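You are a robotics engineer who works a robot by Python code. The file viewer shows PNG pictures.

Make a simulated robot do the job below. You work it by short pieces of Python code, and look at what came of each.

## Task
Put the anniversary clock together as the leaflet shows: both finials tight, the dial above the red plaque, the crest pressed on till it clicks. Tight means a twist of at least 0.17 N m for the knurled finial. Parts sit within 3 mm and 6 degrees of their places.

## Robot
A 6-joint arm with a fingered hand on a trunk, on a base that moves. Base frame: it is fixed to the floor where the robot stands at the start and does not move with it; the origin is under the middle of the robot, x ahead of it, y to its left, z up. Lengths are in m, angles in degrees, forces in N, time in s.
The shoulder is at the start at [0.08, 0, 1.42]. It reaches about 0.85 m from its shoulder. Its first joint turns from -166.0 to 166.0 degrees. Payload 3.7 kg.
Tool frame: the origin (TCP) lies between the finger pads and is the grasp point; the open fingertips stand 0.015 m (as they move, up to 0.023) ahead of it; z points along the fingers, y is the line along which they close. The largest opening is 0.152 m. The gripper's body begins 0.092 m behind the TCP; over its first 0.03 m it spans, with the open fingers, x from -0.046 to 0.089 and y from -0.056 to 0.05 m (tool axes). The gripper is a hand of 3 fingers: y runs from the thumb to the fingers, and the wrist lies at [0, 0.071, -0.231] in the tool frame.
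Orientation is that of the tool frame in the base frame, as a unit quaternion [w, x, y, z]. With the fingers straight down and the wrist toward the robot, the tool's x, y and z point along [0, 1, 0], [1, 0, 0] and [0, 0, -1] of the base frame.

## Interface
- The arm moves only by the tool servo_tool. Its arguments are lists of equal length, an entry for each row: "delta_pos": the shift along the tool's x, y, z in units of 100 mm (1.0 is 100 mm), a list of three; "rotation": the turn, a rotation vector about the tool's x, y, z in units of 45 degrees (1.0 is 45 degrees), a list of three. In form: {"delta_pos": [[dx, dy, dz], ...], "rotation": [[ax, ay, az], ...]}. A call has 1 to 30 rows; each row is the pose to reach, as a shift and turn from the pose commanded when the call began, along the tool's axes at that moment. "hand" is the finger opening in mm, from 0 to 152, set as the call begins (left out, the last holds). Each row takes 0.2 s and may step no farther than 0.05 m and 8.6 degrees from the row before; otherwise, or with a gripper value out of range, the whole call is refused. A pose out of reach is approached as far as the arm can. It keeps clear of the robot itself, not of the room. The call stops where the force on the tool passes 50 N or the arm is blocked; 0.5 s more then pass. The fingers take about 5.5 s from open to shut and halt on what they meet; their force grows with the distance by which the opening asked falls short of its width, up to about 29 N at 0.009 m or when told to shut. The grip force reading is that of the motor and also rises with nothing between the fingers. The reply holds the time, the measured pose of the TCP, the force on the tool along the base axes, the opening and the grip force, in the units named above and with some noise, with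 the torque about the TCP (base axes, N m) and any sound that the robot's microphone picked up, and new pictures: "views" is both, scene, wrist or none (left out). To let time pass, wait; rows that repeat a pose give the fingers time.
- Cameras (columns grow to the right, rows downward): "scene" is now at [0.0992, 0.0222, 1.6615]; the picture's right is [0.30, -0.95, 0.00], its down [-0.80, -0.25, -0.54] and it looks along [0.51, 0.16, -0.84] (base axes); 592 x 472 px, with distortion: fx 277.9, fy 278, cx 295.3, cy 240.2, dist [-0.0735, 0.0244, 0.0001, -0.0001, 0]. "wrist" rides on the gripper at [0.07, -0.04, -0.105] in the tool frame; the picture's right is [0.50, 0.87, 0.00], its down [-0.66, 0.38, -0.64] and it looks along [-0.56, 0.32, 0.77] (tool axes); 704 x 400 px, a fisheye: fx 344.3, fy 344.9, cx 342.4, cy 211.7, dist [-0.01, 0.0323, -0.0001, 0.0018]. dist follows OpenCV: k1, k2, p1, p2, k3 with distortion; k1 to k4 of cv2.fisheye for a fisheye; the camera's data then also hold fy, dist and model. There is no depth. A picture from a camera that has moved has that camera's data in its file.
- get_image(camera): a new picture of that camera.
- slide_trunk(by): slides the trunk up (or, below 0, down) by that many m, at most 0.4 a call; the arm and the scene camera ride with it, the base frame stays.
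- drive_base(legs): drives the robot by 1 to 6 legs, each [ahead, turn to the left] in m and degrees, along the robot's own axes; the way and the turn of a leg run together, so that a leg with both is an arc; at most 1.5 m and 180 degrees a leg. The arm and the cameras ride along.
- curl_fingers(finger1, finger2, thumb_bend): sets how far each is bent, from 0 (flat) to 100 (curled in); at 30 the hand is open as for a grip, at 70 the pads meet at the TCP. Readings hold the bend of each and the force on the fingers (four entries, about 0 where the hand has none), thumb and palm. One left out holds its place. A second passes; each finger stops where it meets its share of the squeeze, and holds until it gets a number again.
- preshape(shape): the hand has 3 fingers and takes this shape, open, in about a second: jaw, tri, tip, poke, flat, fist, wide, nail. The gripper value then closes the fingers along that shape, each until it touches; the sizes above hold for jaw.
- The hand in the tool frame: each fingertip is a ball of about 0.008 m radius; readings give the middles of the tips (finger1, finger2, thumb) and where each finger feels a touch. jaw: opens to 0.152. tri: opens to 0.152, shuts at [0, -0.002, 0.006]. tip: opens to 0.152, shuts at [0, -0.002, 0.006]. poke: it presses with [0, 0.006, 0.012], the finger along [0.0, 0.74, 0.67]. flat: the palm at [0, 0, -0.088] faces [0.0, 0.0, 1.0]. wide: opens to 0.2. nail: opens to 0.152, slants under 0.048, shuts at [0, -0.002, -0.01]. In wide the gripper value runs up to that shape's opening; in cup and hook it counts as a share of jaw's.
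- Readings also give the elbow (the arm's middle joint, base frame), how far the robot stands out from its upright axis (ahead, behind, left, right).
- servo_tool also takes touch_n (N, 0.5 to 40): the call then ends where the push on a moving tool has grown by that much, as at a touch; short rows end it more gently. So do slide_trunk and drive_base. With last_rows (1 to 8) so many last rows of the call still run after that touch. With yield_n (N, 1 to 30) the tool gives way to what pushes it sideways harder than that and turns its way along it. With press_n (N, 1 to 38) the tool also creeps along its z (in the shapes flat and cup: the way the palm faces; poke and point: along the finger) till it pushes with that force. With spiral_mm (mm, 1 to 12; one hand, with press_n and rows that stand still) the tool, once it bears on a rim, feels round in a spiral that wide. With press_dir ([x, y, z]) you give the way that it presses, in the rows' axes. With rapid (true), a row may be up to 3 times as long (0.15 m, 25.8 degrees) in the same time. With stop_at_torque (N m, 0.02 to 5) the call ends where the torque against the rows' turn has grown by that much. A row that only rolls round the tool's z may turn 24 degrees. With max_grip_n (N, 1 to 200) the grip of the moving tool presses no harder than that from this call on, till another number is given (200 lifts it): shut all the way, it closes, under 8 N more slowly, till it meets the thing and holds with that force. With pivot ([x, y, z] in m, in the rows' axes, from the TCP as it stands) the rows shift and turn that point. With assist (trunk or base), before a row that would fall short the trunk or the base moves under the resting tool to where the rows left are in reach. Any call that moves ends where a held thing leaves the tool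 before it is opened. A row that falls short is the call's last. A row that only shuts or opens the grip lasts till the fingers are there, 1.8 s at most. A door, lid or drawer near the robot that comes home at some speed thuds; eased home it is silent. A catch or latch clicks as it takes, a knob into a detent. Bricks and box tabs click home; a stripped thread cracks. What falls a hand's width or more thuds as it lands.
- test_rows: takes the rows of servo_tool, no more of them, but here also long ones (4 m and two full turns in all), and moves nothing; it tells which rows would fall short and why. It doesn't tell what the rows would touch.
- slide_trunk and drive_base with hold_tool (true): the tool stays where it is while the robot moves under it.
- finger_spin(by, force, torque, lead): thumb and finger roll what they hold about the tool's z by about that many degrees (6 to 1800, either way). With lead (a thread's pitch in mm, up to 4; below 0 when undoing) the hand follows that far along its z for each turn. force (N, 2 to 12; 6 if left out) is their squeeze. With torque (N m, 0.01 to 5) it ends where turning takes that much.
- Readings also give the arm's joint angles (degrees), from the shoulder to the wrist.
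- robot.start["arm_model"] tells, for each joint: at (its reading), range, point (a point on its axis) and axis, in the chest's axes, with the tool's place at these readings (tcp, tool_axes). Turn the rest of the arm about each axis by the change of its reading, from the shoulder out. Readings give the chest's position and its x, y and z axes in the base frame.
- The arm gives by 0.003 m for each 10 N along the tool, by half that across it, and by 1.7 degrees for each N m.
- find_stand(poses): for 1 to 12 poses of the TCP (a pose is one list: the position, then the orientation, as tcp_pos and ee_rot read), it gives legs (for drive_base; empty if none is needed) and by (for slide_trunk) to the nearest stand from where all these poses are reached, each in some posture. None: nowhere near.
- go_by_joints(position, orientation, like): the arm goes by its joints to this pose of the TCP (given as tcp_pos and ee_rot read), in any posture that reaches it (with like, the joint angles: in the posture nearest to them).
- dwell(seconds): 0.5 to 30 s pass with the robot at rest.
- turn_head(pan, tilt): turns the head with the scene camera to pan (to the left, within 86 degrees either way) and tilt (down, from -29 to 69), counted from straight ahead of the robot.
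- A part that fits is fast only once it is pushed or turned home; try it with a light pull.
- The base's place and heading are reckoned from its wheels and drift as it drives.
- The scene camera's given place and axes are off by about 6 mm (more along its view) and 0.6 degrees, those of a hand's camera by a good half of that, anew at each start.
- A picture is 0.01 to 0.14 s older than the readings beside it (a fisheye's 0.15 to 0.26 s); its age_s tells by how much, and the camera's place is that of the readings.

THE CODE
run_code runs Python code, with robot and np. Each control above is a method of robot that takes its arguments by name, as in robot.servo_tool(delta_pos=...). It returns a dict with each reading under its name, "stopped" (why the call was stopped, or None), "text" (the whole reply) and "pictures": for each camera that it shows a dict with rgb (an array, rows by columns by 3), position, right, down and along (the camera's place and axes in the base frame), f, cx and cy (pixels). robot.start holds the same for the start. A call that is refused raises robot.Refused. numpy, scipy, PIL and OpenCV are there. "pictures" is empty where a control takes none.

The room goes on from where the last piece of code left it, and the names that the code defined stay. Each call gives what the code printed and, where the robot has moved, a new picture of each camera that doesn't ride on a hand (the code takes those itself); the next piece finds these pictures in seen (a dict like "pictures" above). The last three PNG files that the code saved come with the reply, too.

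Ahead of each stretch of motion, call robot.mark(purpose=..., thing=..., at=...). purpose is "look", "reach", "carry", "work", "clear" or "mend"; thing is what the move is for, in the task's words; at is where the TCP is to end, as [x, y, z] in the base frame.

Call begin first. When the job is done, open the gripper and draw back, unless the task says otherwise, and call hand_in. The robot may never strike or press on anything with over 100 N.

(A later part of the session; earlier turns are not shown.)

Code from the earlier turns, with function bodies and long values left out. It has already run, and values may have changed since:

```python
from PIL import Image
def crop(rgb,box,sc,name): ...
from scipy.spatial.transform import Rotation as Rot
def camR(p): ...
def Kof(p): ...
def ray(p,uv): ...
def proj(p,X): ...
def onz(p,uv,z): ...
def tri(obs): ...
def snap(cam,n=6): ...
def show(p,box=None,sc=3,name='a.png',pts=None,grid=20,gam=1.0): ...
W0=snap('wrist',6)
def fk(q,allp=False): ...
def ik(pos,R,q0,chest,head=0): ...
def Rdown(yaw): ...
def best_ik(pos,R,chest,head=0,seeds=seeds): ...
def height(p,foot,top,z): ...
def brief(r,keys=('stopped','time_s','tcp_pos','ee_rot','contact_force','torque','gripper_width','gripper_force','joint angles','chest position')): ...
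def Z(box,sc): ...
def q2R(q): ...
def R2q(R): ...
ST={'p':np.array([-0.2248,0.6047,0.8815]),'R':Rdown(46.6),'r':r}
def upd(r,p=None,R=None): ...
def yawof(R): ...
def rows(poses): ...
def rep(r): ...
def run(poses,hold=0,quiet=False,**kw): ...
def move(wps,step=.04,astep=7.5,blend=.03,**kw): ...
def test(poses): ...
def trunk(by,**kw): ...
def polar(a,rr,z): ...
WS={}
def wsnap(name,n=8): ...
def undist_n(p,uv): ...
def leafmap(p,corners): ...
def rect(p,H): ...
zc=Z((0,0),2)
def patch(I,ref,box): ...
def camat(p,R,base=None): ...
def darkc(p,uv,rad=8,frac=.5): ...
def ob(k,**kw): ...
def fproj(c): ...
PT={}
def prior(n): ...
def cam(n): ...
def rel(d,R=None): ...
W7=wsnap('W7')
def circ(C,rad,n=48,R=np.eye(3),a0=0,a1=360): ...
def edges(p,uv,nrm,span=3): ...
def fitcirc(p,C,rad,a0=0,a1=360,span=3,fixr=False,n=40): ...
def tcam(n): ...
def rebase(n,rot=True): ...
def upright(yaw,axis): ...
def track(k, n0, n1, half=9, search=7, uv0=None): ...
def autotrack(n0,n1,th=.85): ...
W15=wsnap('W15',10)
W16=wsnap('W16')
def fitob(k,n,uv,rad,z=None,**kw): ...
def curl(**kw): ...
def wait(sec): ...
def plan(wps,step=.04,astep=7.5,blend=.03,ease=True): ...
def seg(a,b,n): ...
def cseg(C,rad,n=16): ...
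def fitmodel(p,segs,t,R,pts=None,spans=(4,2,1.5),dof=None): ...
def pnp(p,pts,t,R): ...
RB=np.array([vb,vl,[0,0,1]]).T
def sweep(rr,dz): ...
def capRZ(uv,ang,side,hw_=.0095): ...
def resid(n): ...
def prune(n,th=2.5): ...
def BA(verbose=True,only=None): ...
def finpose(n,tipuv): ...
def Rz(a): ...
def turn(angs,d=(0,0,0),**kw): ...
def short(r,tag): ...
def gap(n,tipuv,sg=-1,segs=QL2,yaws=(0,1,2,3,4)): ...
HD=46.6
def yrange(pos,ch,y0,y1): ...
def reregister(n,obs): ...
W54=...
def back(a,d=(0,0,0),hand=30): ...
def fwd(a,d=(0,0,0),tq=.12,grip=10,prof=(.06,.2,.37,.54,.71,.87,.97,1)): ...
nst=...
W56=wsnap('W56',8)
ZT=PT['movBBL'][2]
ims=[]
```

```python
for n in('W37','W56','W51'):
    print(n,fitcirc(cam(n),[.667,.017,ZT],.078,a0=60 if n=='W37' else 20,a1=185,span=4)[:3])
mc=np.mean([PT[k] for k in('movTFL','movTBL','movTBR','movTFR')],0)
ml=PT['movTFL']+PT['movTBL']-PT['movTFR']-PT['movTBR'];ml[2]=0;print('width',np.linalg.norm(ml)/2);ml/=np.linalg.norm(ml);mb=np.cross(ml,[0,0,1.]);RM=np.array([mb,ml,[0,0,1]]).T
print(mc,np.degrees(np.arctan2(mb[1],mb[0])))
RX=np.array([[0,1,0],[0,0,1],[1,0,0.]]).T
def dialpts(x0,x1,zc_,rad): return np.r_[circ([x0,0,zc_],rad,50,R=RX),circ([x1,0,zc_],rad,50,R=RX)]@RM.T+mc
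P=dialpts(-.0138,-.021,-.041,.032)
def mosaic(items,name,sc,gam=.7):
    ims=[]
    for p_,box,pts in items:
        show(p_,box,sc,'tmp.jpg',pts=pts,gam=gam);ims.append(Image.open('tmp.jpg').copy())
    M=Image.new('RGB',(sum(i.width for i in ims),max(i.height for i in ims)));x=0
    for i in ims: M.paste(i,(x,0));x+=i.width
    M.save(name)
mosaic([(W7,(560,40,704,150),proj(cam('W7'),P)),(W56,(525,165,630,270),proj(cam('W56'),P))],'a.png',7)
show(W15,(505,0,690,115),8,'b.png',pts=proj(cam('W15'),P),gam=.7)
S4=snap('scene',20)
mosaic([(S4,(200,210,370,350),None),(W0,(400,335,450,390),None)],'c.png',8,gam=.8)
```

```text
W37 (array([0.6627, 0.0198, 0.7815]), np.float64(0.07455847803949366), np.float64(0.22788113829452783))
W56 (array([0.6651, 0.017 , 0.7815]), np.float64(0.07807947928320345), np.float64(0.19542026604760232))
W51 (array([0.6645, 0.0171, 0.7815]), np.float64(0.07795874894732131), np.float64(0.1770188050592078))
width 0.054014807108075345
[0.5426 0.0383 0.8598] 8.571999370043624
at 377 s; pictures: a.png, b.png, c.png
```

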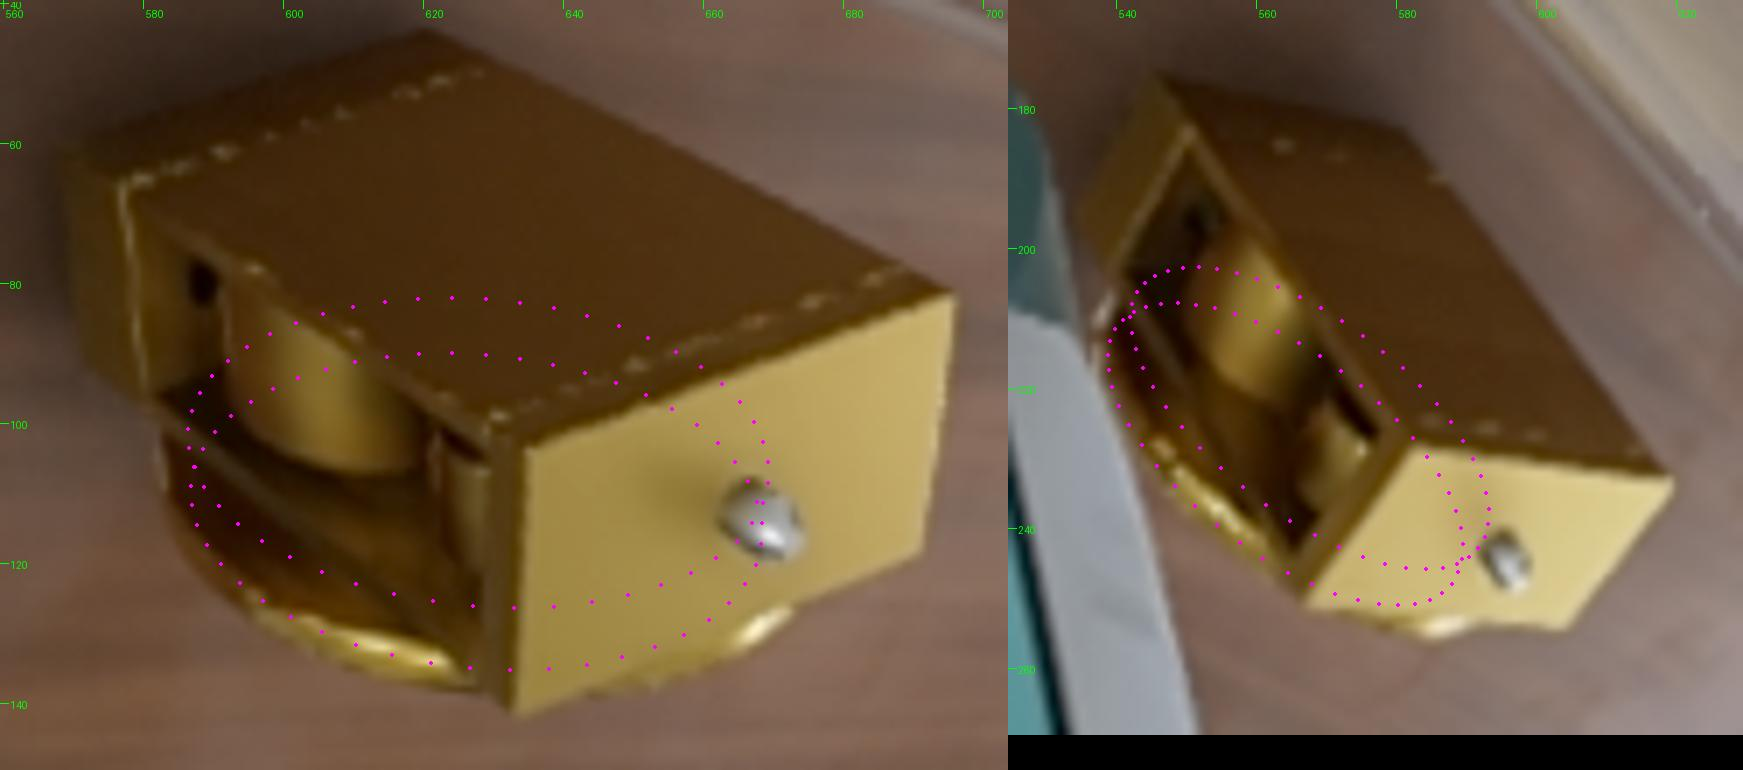

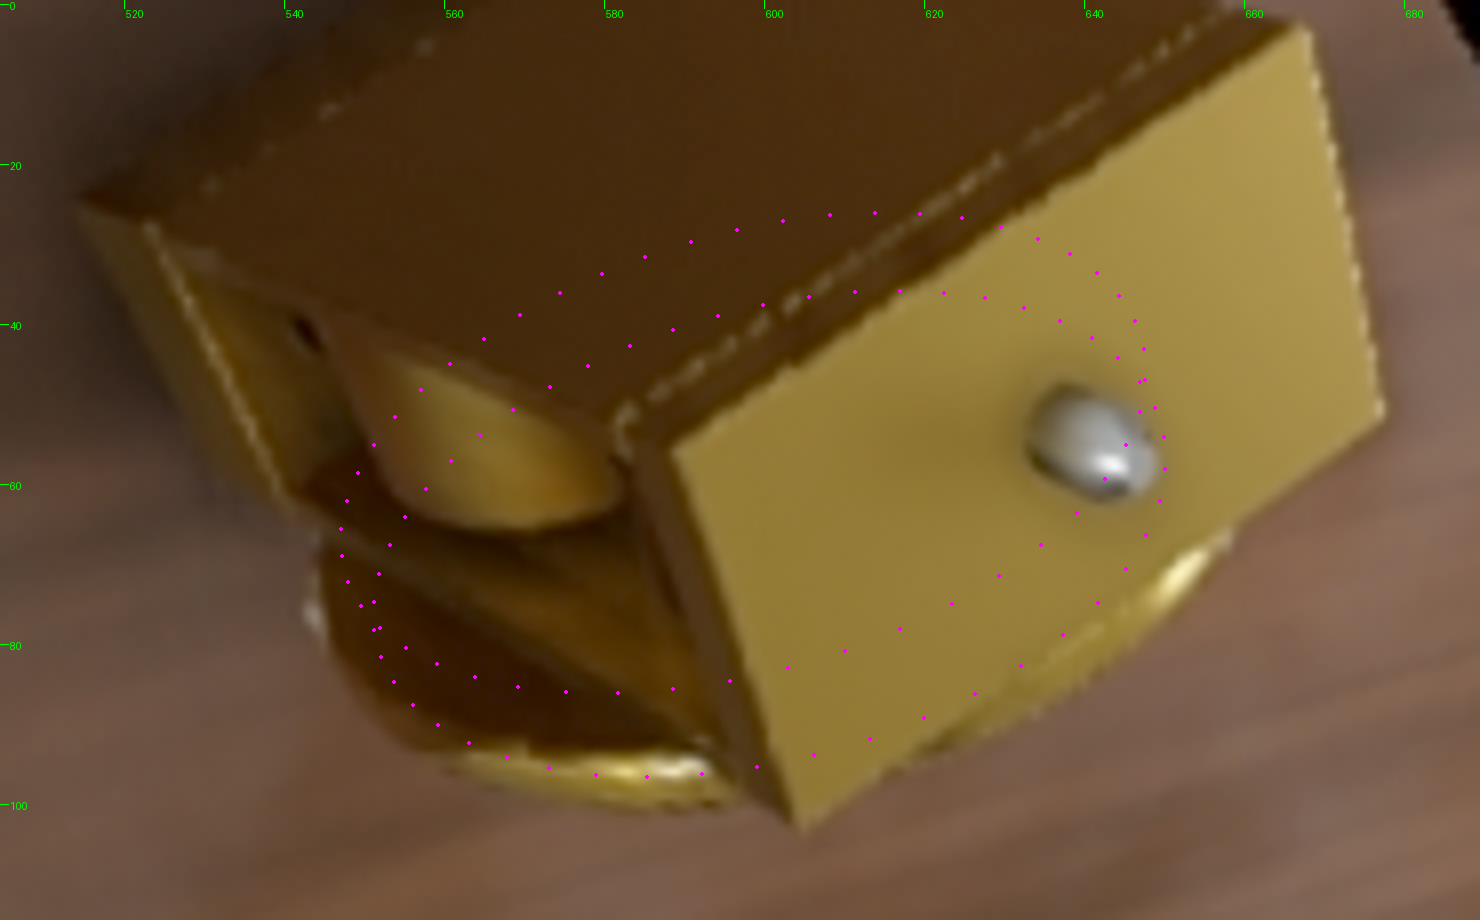

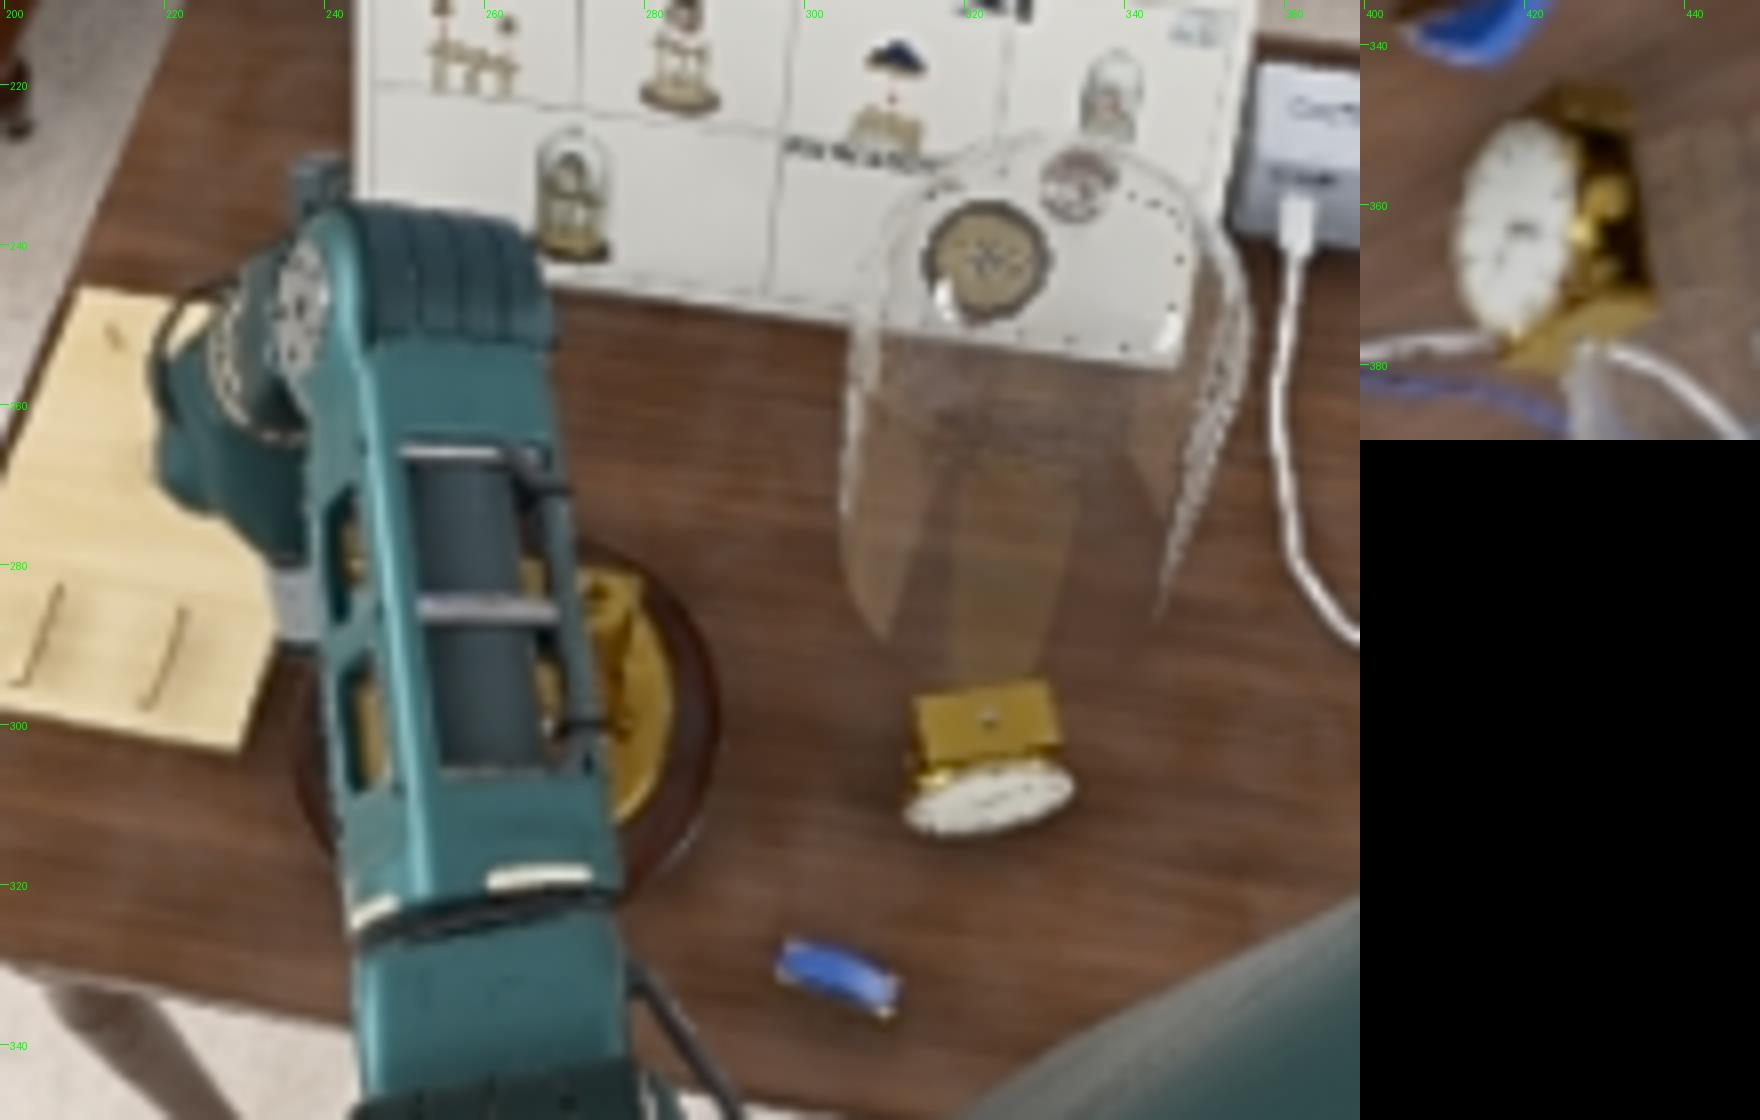

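```python
import inspect
print(ST['p'], yawof(ST['R']))
print(PT.keys())
```

```text
[0.577  0.2915 0.933 ] -120.85760715120344
dict_keys(['ballA', 'ballB', 'ballC', 'ballD', 'hub', 'pilR', 'pilRfoot', 'pendtop', 'finN', 'holeL', 'rodR', 'movpin', 'tray1', 'pilL', 'holeR', 'rodRf', 'tray2', 'plBL', 'plFL', 'pendtip', 'movTFL', 'movTBL', 'movBBL', 'movBBR', 'sock', 'rodLf', 'boss', 'rodL', 'movTBR', 'movTFR', 'tray3', 'tray4', 'pballB', 'rodRthr', 'plBR', 'plFR', 'pinL', 'pinR', 'disc', 'finF', 'finNtip', 'finG', 'qBL', 'qBR', 'qFL'])
at 377 s; pictures: none, as the robot has not moved
```

```python
robot.mark(purpose='clear',thing='left finial',at=[0.570,0.27,0.99])
r=run([rel([0,0,0])],hand=38)
r=move([rel([0,0,0.042]),(np.array([0.570,0.27,0.99]),Rdown(-120))],step=.025,blend=.012,hold=1)
w=wsnap('W57',6);w['loaded']=True
show(w,None,2,'a.png',grid=50)
S5=snap('scene',8);show(S5,None,2,'b.png',grid=50)
```

```text
t=378.1 stop=None p=[0.5763, 0.2917, 0.9357] cmd=[0.577  0.2915 0.933 ] yaw=-121.2 z=[ 0.0011  0.0039 -1.    ] F=[0.0, -0.6, -0.4] T=[-0.03, -0.02, 0.0] w=0.0387 g=0.1 ff=[0.0, 0.1, 0.0, 0.0, 0.0, 0.0] q=[36.5, 16.8, 0.0, 82.3, 30.5, -72.6, 129.0] chest=1.4749
   > mean force: [0.71, 0.85, -0.42]
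   > joints allow a turn about the tool's z of: [30.0, -310.0]
t=379.6 stop=None p=[0.5702, 0.2713, 0.9914] cmd=[0.57 0.27 0.99] yaw=-120.7 z=[-0.0014  0.0025 -1.    ] F=[-0.5, -0.6, 0.4] T=[0.02, 0.02, 0.02] w=0.0389 g=0.0 ff=[0.1, 0.1, 0.1, 0.1, 0.0, 0.0] q=[39.6, 16.7, 0.0, 95.0, 30.9, -85.3, 132.6] chest=1.4749
   > joints allow a turn about the tool's z of: [30.0, -50.0]
W57 tcp by cam [0.569  0.2686 0.9918] yaw -120.57 [-0.0033  0.0035 -1.    ]
at 380 s; pictures: scene, a.png, b.png
```

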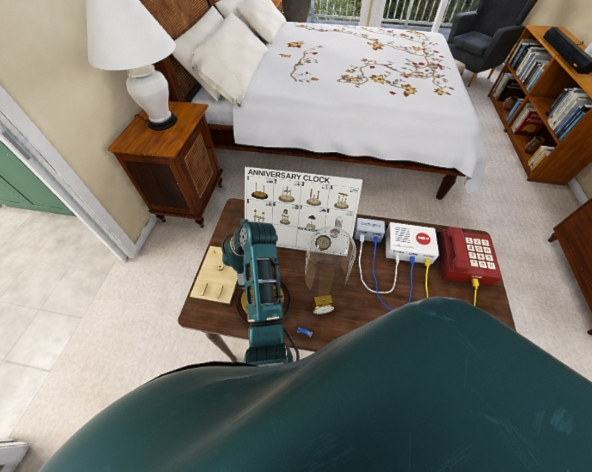

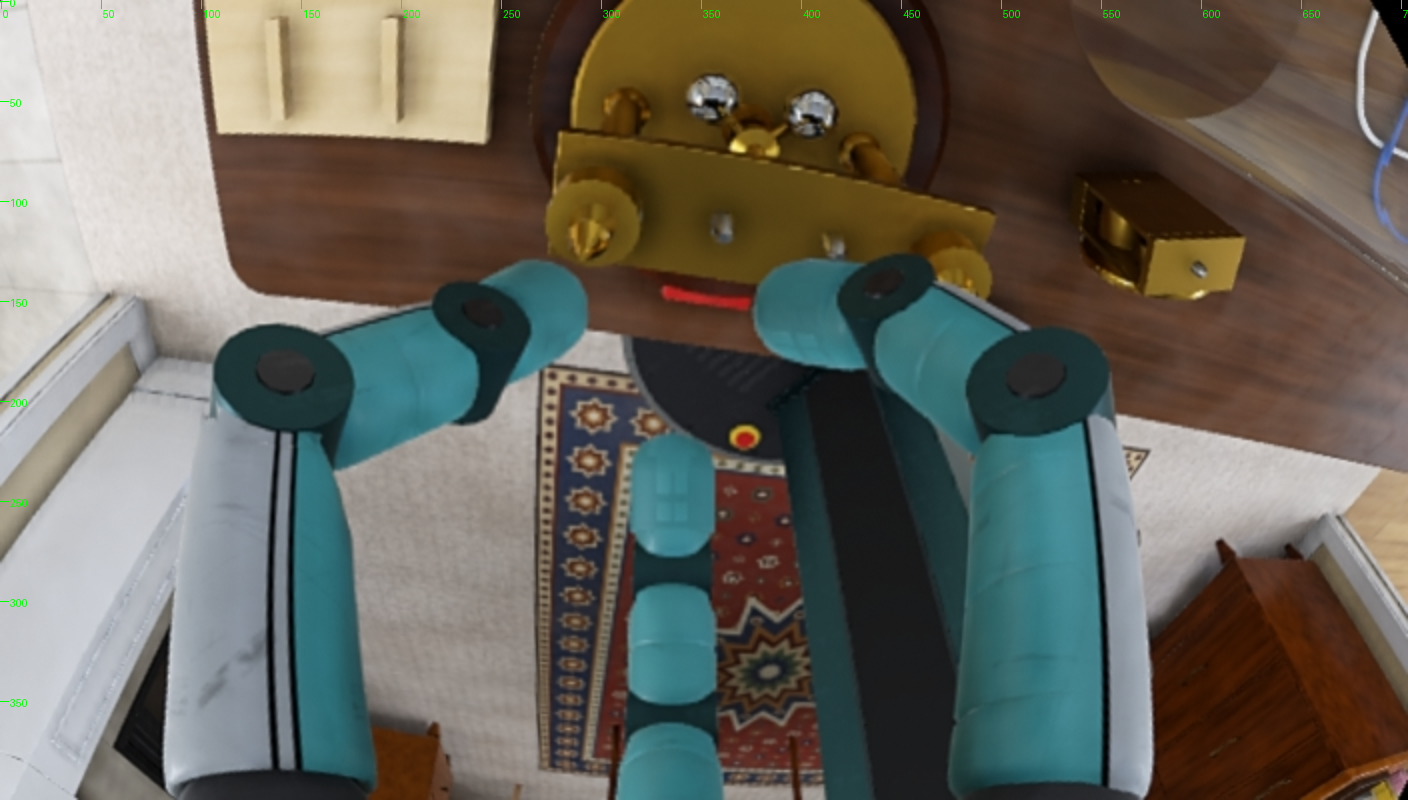

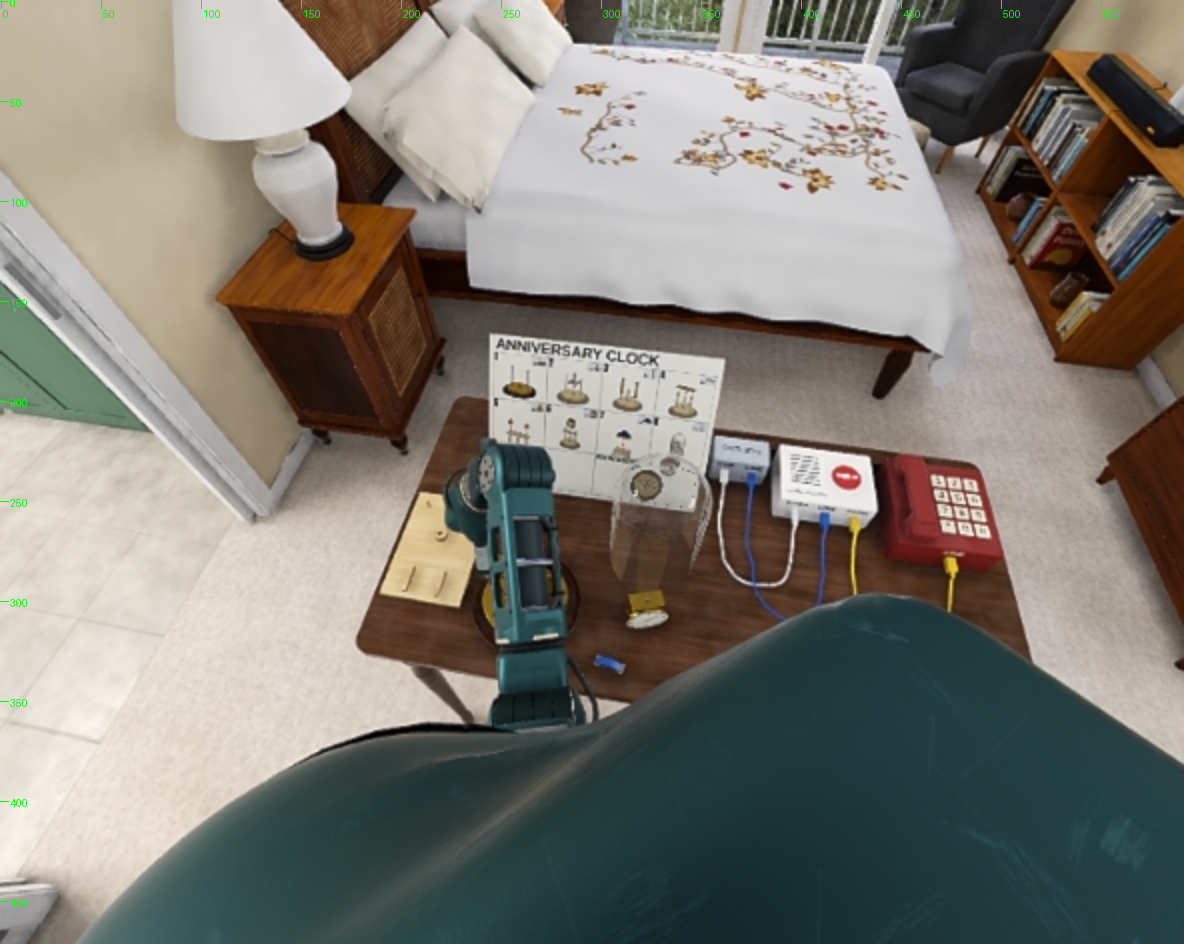

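```python
for n in WS:
    c=cam(n);uv=proj(c,mc-[0,0,0.04]);d=np.linalg.norm(c['position']-mc)
    print(n,np.round(uv),round(d,3),c['position'].round(3),end=' | ')
print(robot.start['arm_model'])
```

```text
W1 [624. 226.] 0.57 [0.766 0.495 1.118] | W2 [668. 205.] 0.47 [0.788 0.392 1.049] | W3 [711. 244.] 0.443 [0.78  0.394 0.974] | W4 [713. 244.] 0.444 [0.78  0.396 0.972] | W5 [582. 112.] 0.308 [0.693 0.211 1.066] | W6 [604.  68.] 0.275 [0.646 0.216 1.043] | W7 [628.  86.] 0.256 [0.648 0.215 1.012] | W8 [645.  95.] 0.247 [0.647 0.217 0.994] | W9 [593.  64.] 0.285 [0.646 0.215 1.057] | W10 [637. 250.] 0.447 [0.83  0.341 1.021] | W11 [663. 287.] 0.432 [0.83  0.342 0.966] | W12 [525.   8.] 0.303 [0.641 0.164 1.118] | W13 [501.   4.] 0.288 [0.622 0.151 1.113] | W14 [504.   7.] 0.288 [0.625 0.152 1.111] | W15 [589.  34.] 0.193 [0.625 0.151 0.992] | W16 [535.  13.] 0.244 [0.624 0.153 1.059] | W17 [672. 254.] 0.523 [0.844 0.435 1.019] | W18 [696. 294.] 0.507 [0.846 0.432 0.961] | W19 [608.  79.] 0.378 [0.659 0.292 1.115] | W20 [595.  76.] 0.358 [0.66  0.273 1.103] | W21 [680. 139.] 0.292 [0.662 0.275 0.983] | W22 [786. 186.] 0.407 [0.683 0.41  0.947] | W23 [814. 216.] 0.4 [0.685 0.409 0.909] | W24 [814. 215.] 0.401 [0.684 0.409 0.911] | W25 [814. 213.] 0.401 [0.685 0.41  0.911] | W26 [816. 216.] 0.402 [0.685 0.411 0.909] | W27 [816. 216.] 0.402 [0.685 0.411 0.91 ] | W28 [811. 212.] 0.401 [0.685 0.41  0.914] | W29 [578. 131.] 0.301 [0.68  0.223 1.054] | W30 [597.  89.] 0.282 [0.654 0.224 1.04 ] | W31 [611. 105.] 0.269 [0.657 0.224 1.018] | W32 [612. 104.] 0.269 [0.657 0.224 1.018] | W33 [719. 278.] 0.474 [0.847 0.392 0.944] | W34 [654. 332.] 0.489 [0.791 0.451 0.947] | W35 [667. 359.] 0.484 [0.788 0.453 0.907] | W36 [665. 359.] 0.484 [0.789 0.452 0.908] | W37 [518. 159.] 0.288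 [0.672 0.202 1.058] | W38 [525. 130.] 0.268 [0.642 0.197 1.052] | W39 [533. 135.] 0.26 [0.639 0.198 1.04 ] | W40 [496. -96.] 0.207 [0.598 0.123 1.04 ] | W41 [536. 139.] 0.261 [0.641 0.199 1.04 ] | W42 [533. 139.] 0.262 [0.641 0.2   1.041] | W43 [533. 138.] 0.261 [0.641 0.198 1.042] | W44 [537. 130.] 0.259 [0.642 0.195 1.041] | W45 [536. 131.] 0.259 [0.643 0.194 1.041] | W46 [548.  -3.] 0.223 [0.624 0.144 1.038] | W47 [521. -65.] 0.21 [0.607 0.129 1.038] | W48 [483. -76.] 0.244 [0.601 0.125 1.08 ] | W49 [746. 226.] 0.416 [0.727 0.4   0.949] | W50 [776. 260.] 0.412 [0.725 0.404 0.91 ] | W51 [526. 219.] 0.379 [0.647 0.328 1.08 ] | W52 [414. 293.] 0.386 [0.619 0.364 1.053] | W53 [416. 301.] 0.379 [0.617 0.362 1.043] | W54 [653.  52.] 0.307 [0.651 0.26  1.042] | W55 [655.  47.] 0.306 [0.65  0.261 1.041] | W56 [575. 213.] 0.346 [0.654 0.313 1.038] | W57 [574. 111.] 0.344 [0.649 0.265 1.096] | {'at': [-92.26, 60.21, 0.0, 44.29, 40.63, -99.63, 101.12], 'range': [[-164.0, 164.0], [-66.0, 124.0], [0.0, 0.0], [2.0, 147.0], [-164.0, 164.0], [-115.0, 55.0], [-172.0, 172.0]], 'point': [[0.08, -0.0003, 0.0983], [0.08, -0.0003, 0.0001], [0.0765, 0.0885, -0.0508], [0.0677, 0.3131, -0.139], [0.0641, 0.4029, -0.152], [0.0573, 0.575, -0.1074], [0.0123, 0.575, -0.161]], 'axis': [[0.0, 0.0002, -1.0], [0.9992, 0.0395, 0.0], [0.0, 0.0, 0.0], [0.9992, 0.0395, 0.0], [-0.0382, 0.9673, 0.2506], [0.7519, 0.193, -0.6304], [-0.6425, 0.0002, -0.7663]], 'slides': [False, False, False, False, False, False, False], 'tcp': [-0.0133, 0.5751, -0.338], 'tool_axes': [[-0.0001, 1.0, 0.0003], [1.0, 0.0001, 0.0004], [0.0004, 0.0003, -1.0]]}
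at 380 s; pictures: none, as the robot has not moved
```

```python
def around(n,X,h=55):
    u,v=proj(cam(n),X);return (WS[n],(u-h,v-h,u+h,v+h),None)
X=mc-[0,0,.04]
mosaic([around('W39',X),around('W53',X),around('W36',X)],'a.png',5,gam=.6)
mosaic([around('W15',X,60),around('W8',X,60),around('W21',X,60)],'b.png',4.5,gam=.6)
show(S5,(285,215,375,345),8,'c.png',gam=.8)
```

```text
at 380 s; pictures: a.png, b.png, c.png
```

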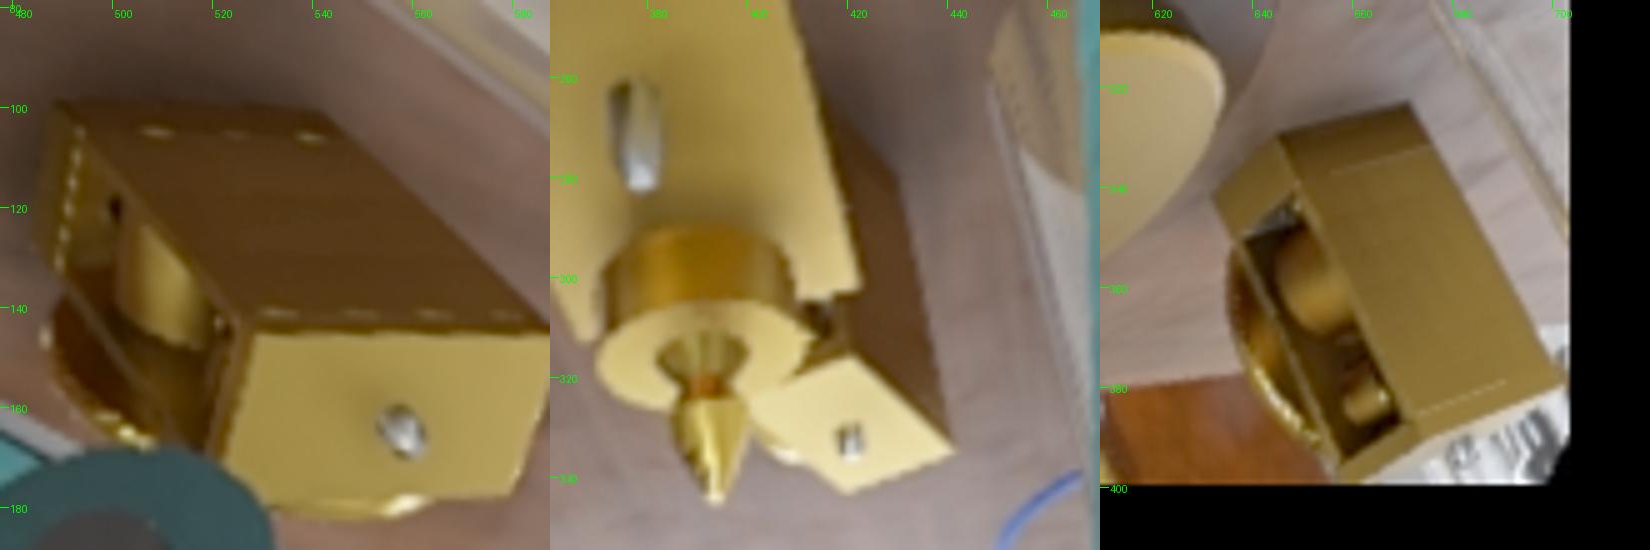

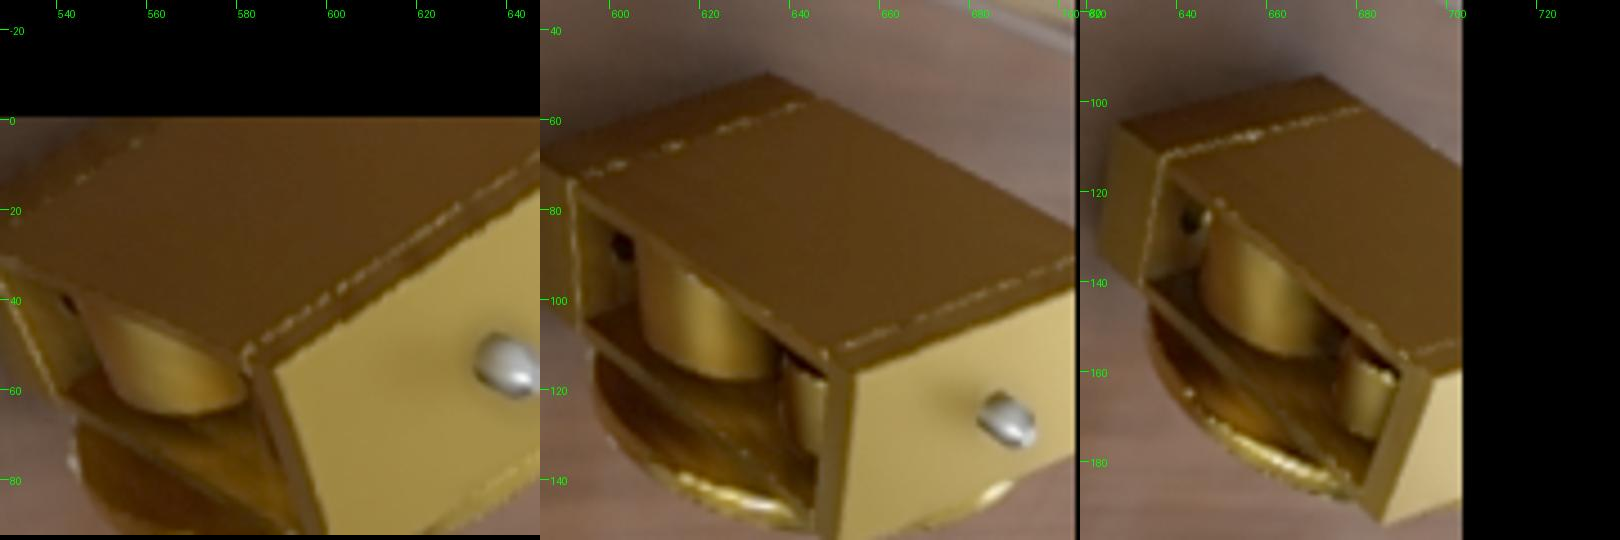

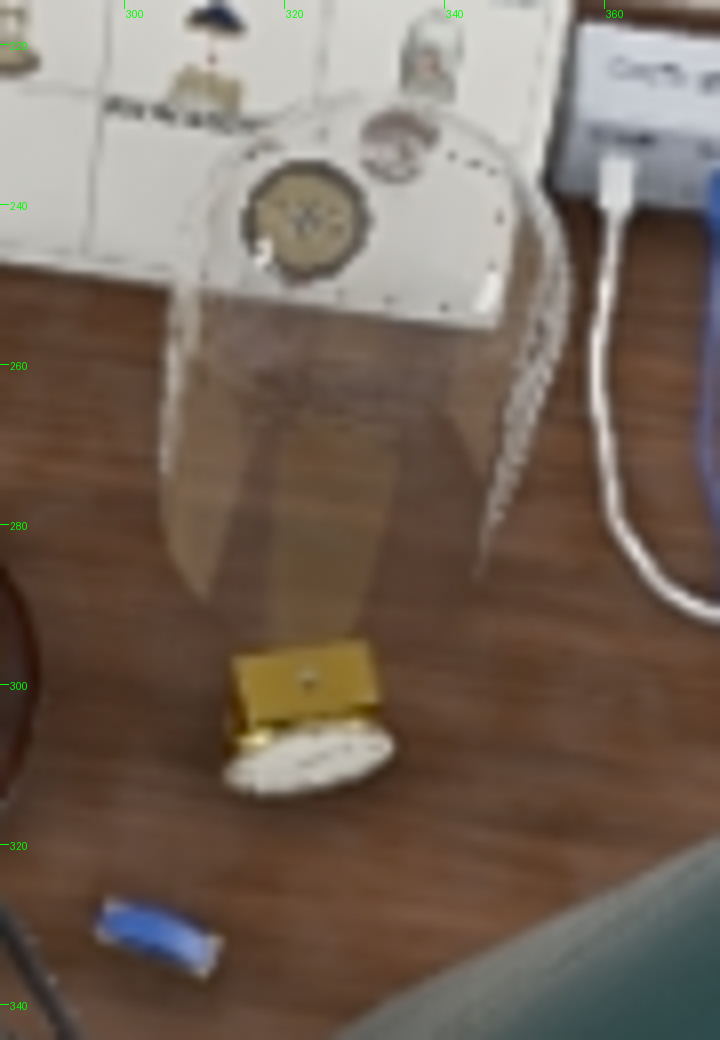

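```python
for n in WS:
    rd=WS[n]['rd'];print(n,rd.get('opening',rd.get('gripper_width',None)),end=' | ')
print(); print(ST['r'].keys())
c=tcam('W57')
def onfinger(c,uv,ang,off):
    e=np.array([np.cos(np.radians(ang)),np.sin(np.radians(ang)),0]);nrm=np.cross([0,0,1],e)
    if nrm@c['position']<0:nrm=-nrm
    d=ray(c,uv);d=d[1] if isinstance(d,tuple) else d
    s=(off-nrm@c['position'])/(nrm@d);X=c['position']+s*d
    return np.array([X@e,X[2]]),s
for off in(.008,.010,.012):
    print(off,[onfinger(c,uv,a,off) for uv,a in[((142,186),-90),((241,156),-90),((517,187),30),((440,141),30)]])
print('outline',[onfinger(c,uv,-90,0)[0].round(4) for uv in[(106,186),(142,162),(85,380),(265,131),(293,152),(190,158)]])
print(ST['r']['fingertips'],ST['r']['bend'])
dc=np.array([0.665,0.017,ZT])
pts=lambda n:np.array([proj(cam(n),X) for z in(0,.05,.1,.15,.2) for X in circ(dc+[0,0,z],.078,60)])
mosaic([(WS['W57'],(480,0,704,200),pts('W57')),(WS['W53'],(380,60,604,330),pts('W53'))],'a.png',3.5)
mosaic([(WS['W39'],(440,0,704,200),pts('W39')),(WS['W51'],(460,0,704,260),pts('W51'))],'b.png',3.2)
```

```text
W1 0.045 | W2 0.035 | W3 0.0283 | W4 0.0096 | W5 0.0096 | W6 0.0096 | W7 0.0096 | W8 0.0096 | W9 0.0299 | W10 0.0327 | W11 0.0107 | W12 0.0106 | W13 0.0106 | W14 0.0107 | W15 0.0106 | W16 0.0345 | W17 0.0345 | W18 0.0099 | W19 0.0095 | W20 0.0092 | W21 0.0095 | W22 0.102 | W23 0.102 | W24 0.0765 | W25 0.0736 | W26 0.0755 | W27 0.0745 | W28 0.0753 | W29 0.0751 | W30 0.0751 | W31 0.075 | W32 0.1427 | W33 0.0418 | W34 0.0397 | W35 0.04 | W36 0.0183 | W37 0.021 | W38 0.021 | W39 0.0207 | W40 0.0215 | W41 0.0306 | W42 0.0295 | W43 0.0298 | W44 0.0294 | W45 0.03 | W46 0.0213 | W47 0.0213 | W48 0.0394 | W49 0.0404 | W50 0.0225 | W51 0.0226 | W52 0.0224 | W53 0.0228 | W54 0.0231 | W55 0.0205 |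 W56 0.0204 | W57 0.0389 | 
dict_keys(['stopped', 'text', 'time_s', 'tcp_pos', 'ee_rot', 'contact_force', 'torque', 'gripper_width', 'gripper_force', 'shape', 'bend', 'finger forces', 'fingertips', 'joint angles', 'elbow', "joints allow a turn about the tool's z of", 'trunk travel left (down, up)', 'robot x, y, heading', 'stands out', 'chest position', 'chest axes', 'head pan, tilt', 'pictures'])
0.008 [(array([ 0.0584, -0.0431]), np.float64(0.08975785504632058)), (array([ 0.0381, -0.0139]), np.float64(0.10976113129379707)), (array([ 0.0568, -0.0421]), np.float64(0.0875602582470938)), (array([ 0.0439, -0.0089]), np.float64(0.11256853019180246))]
0.01 [(array([ 0.0577, -0.045 ]), np.float64(0.08688655604570376)), (array([ 0.0381, -0.0168]), np.float64(0.10624993969471294)), (array([ 0.0563, -0.0442]), np.float64(0.08464328900783252)), (array([ 0.0439, -0.0121]), np.float64(0.1088184391521927))]
0.012 [(array([ 0.0571, -0.047 ]), np.float64(0.08401525704508693)), (array([ 0.0381, -0.0197]), np.float64(0.10273874809562882)), (array([ 0.0559, -0.0462]), np.float64(0.08172631976857125)), (array([ 0.0438, -0.0152]), np.float64(0.10506834811258296))]
outline [array([ 0.0698, -0.0409]), array([ 0.0656, -0.0262]), array([ 0.0517, -0.0886]), array([0.0335, 0.0212]), array([0.0197, 0.0153]), array([ 0.0533, -0.0151])]
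[[0.0227, 0.0133, 0.006], [-0.0233, 0.0125, 0.0055], [0.0003, -0.0272, 0.0053]] [60.0, 60.0, 59.0]
at 380 s; pictures: a.png, b.png
```

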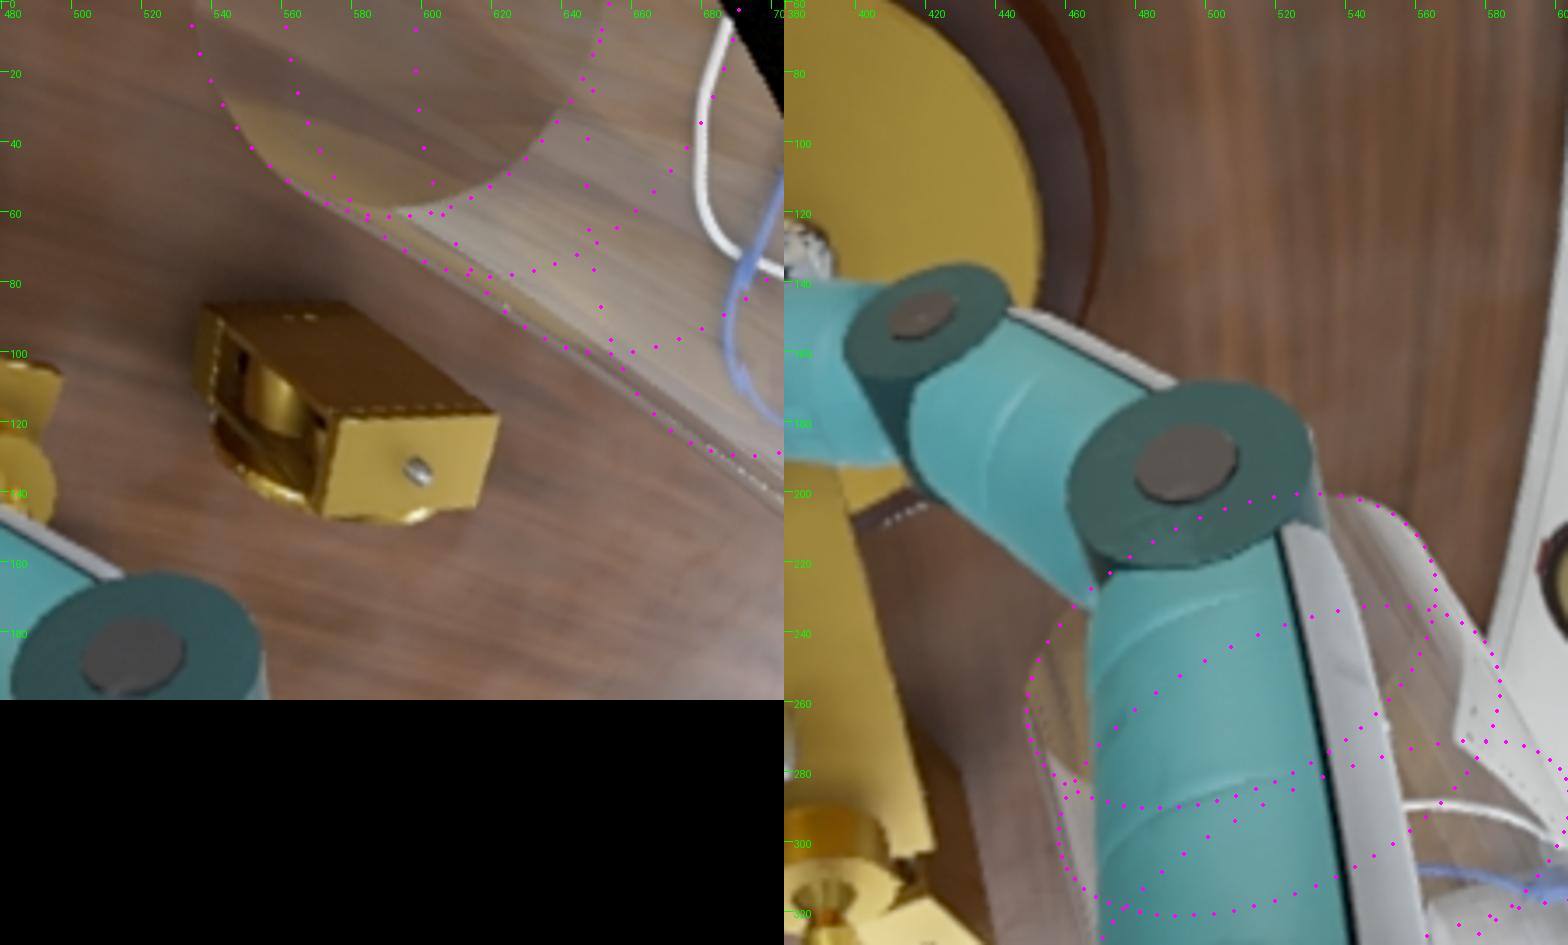

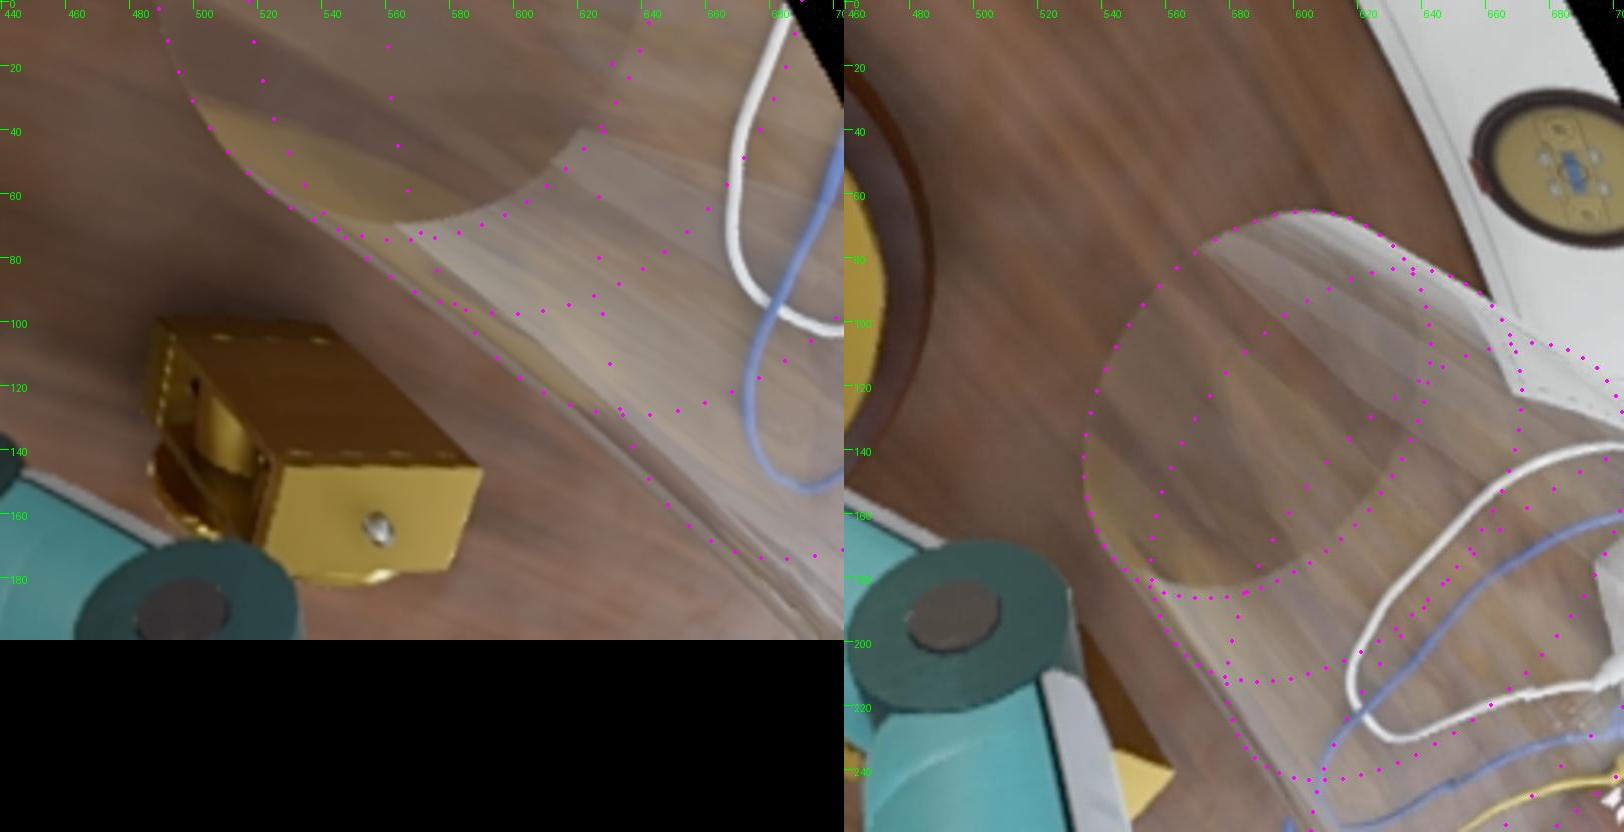

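```python
CH=np.array(ST['r']['chest position']);print(CH,ST['r']['chest axes'],HD)
def handpts(r1,r2,rt):
    P=[]
    for r,a in((r1,30),(r2,150),(rt,-90)):
        e=np.array([np.cos(np.radians(a)),np.sin(np.radians(a)),0]);rk=.057+(r-.027)*.45
        ch=[e*r+[0,0,.006],e*rk+[0,0,-.044],e*.038+[0,0,-.095]]
        for s in np.linspace(0,1,5):
            P.append(np.r_[ch[0]*(1-s)+ch[1]*s,.0095+.003*s]);P.append(np.r_[ch[1]*(1-s)+ch[2]*s,.0125])
    for z in(-.095,-.12,-.145,-.18):
        for a in range(0,360,20):P.append([.042*np.cos(np.radians(a)),.042*np.sin(np.radians(a)),z,.008])
    P.append([.07,-.04,-.105,.024]);P.append([.08,-.046,-.125,.022])
    P.append([0,.071,-.231,.05])
    return np.array(P)
def dclear(P,p,R):
    X=P[:,:3]@R.T+p;zc_=np.minimum(X[:,2],.977)
    d=np.linalg.norm(X-np.c_[np.tile(dc[:2],(len(X),1)),zc_],axis=1)-.078-P[:,3]
    fr=PT['rodR'];zc_=np.minimum(X[:,2],.94)
    d2=np.linalg.norm(X-np.c_[np.tile(fr[:2],(len(X),1)),zc_],axis=1)-.02-P[:,3]
    return d.min(),d.argmin(),d2.min()
def Robj(psi_rel,tilt,lean):
    # tool orientation in the object's frame (x back, y left); tilt: wrist to the front, lean: wrist to the left
    return Rot.from_euler('x',-lean,degrees=True).as_matrix()@Rot.from_euler('y',-tilt,degrees=True).as_matrix()@Rdown(psi_rel)
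pc=np.array([0.5715,0.242,0.918]);mtop=pc+[0,0,.0785]
qn=np.array(ST['r']['joint angles'])
for tilt in(10,15,20,25):
  for lean in(0,15,25,35,45):
    Ro=Robj(-120,tilt,lean);rb=.019
    mid=np.array([.0138+.0095+.003,0,-.014]);e=np.array([np.cos(np.radians(-30)),np.sin(np.radians(-30)),0])
    to=mid-Ro@(e*rb/2+[0,0,.006])
    P=handpts(rb,.056,rb);d=dclear(P,mc+RM@to,RM@Ro)
    q1,e1=ik(mc+RM@to,RM@Ro,qn,CH,HD);q2,e2=ik(mtop+RB@to+[0,0,.045],RB@Ro,qn,CH,HD)
    print(tilt,lean,np.round(d,3),q1.round(0),round(e1,4),q2.round(0),round(e2,4))
```

```text
[0.0943 0.1032 1.4749] [[0.6862, 0.7274, -0.0001], [-0.7274, 0.6862, 0.0], [0.0001, 0.0001, 1.0]] 46.6
10 0 [ -0.048 103.      0.072] [ 76.  20.   0.  57.  47. -80.  69.] 0.0 [ 42.  13.   0. 107.  25. -82. 137.] 0.0
10 15 [ -0.021 102.      0.06 ] [ 68.  12.   0.  70.  34. -72.  75.] 0.0 [ 33.  17.   0. 104.   8. -86. 139.] 0.0
10 25 [-0.005  1.     0.04 ] [ 62.   9.   0.  74.  25. -65.  79.] 0.0 [ 27.  19.   0.  99.  -2. -89. 139.] 0.0
10 35 [-0.001  1.     0.018] [ 56.   7.   0.  75.  13. -57.  85.] 0.0 [ 23.  22.   0.  92. -12. -90. 140.] 0.0
10 45 [0.004 1.    0.003] [ 50.   6.   0.  72.  -1. -50.  94.] 0.0 [ 18.  25.   0.  84. -21. -90. 140.] 0.0
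15 0 [ -0.038 103.      0.073] [ 78.  17.   0.  59.  50. -79.  64.] 0.0 [ 41.  10.   0. 110.  24. -77. 135.] 0.0
15 15 [ -0.014 102.      0.061] [ 70.  10.   0.  72.  38. -70.  69.] 0.0 [ 32.  13.   0. 107.   7. -82. 137.] 0.0
15 25 [-0.     1.     0.047] [ 64.   6.   0.  76.  29. -62.  72.] 0.0 [ 26.  16.   0. 102.  -3. -85. 137.] 0.0
15 35 [0.003 1.    0.027] [ 58.   4.   0.  76.  18. -54.  78.] 0.0 [ 22.  19.   0.  96. -13. -86. 138.] 0.0
15 45 [0.008 6.    0.012] [ 52.   3.   0.  74.   4. -46.  87.] 0.0 [ 17.  22.   0.  88. -22. -87. 138.] 0.0
20 0 [ -0.028 102.      0.073] [ 79.  15.   0.  60.  54. -78.  58.] 0.0 [ 40.   6.   0. 112.  23. -71. 132.] 0.0
20 15 [ -0.006 102.      0.061] [ 72.   7.   0.  73.  43. -68.  62.] 0.0 [ 31.  10.   0. 110.   6. -77. 135.] 0.0
20 25 [0.004 1.    0.053] [ 66.   4.   0.  76.  34. -60.  65.] 0.0 [ 25.  13.   0. 105.  -5. -80. 135.] 0.0
20 35 [0.007 1.    0.031] [ 60.   2.   0.  77.  24. -51.  69.] 0.0 [ 21.  15.   0.  99. -14. -82. 136.] 0.0
20 45 [0.008 0.    0.007] [ 54.   1.   0.  75.  10. -42.  78.] 0.0 [ 17.  18.   0.  92. -23. -84. 136.] 0.0
25 0 [ -0.018 102.      0.074] [ 81.  13.   0.  60.  58. -77.  52.] 0.0 [ 39.   3.   0. 114.  22. -65. 130.] 0.0
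25 15 [  0.002 102.      0.062] [ 74.   6.   0.  72.  48. -67.  54.] 0.0 [ 30.   7.   0. 111.   5. -71. 133.] 0.0
25 25 [0.007 0.    0.055] [ 69.   2.   0.  76.  40. -58.  56.] 0.0 [ 25.   9.   0. 108.  -6. -75. 134.] 0.0
25 35 [0.008 0.    0.028] [ 63.  -0.   0.  77.  31. -49.  59.] 0.0 [ 20.  12.   0. 102. -15. -78. 134.] 0.0
25 45 [0.008 0.    0.003] [ 56.  -1.   0.  75.  18. -39.  67.] 0.0 [ 16.  15.   0.  95. -24. -80. 134.] 0.0
at 380 s; pictures: none, as the robot has not moved
```

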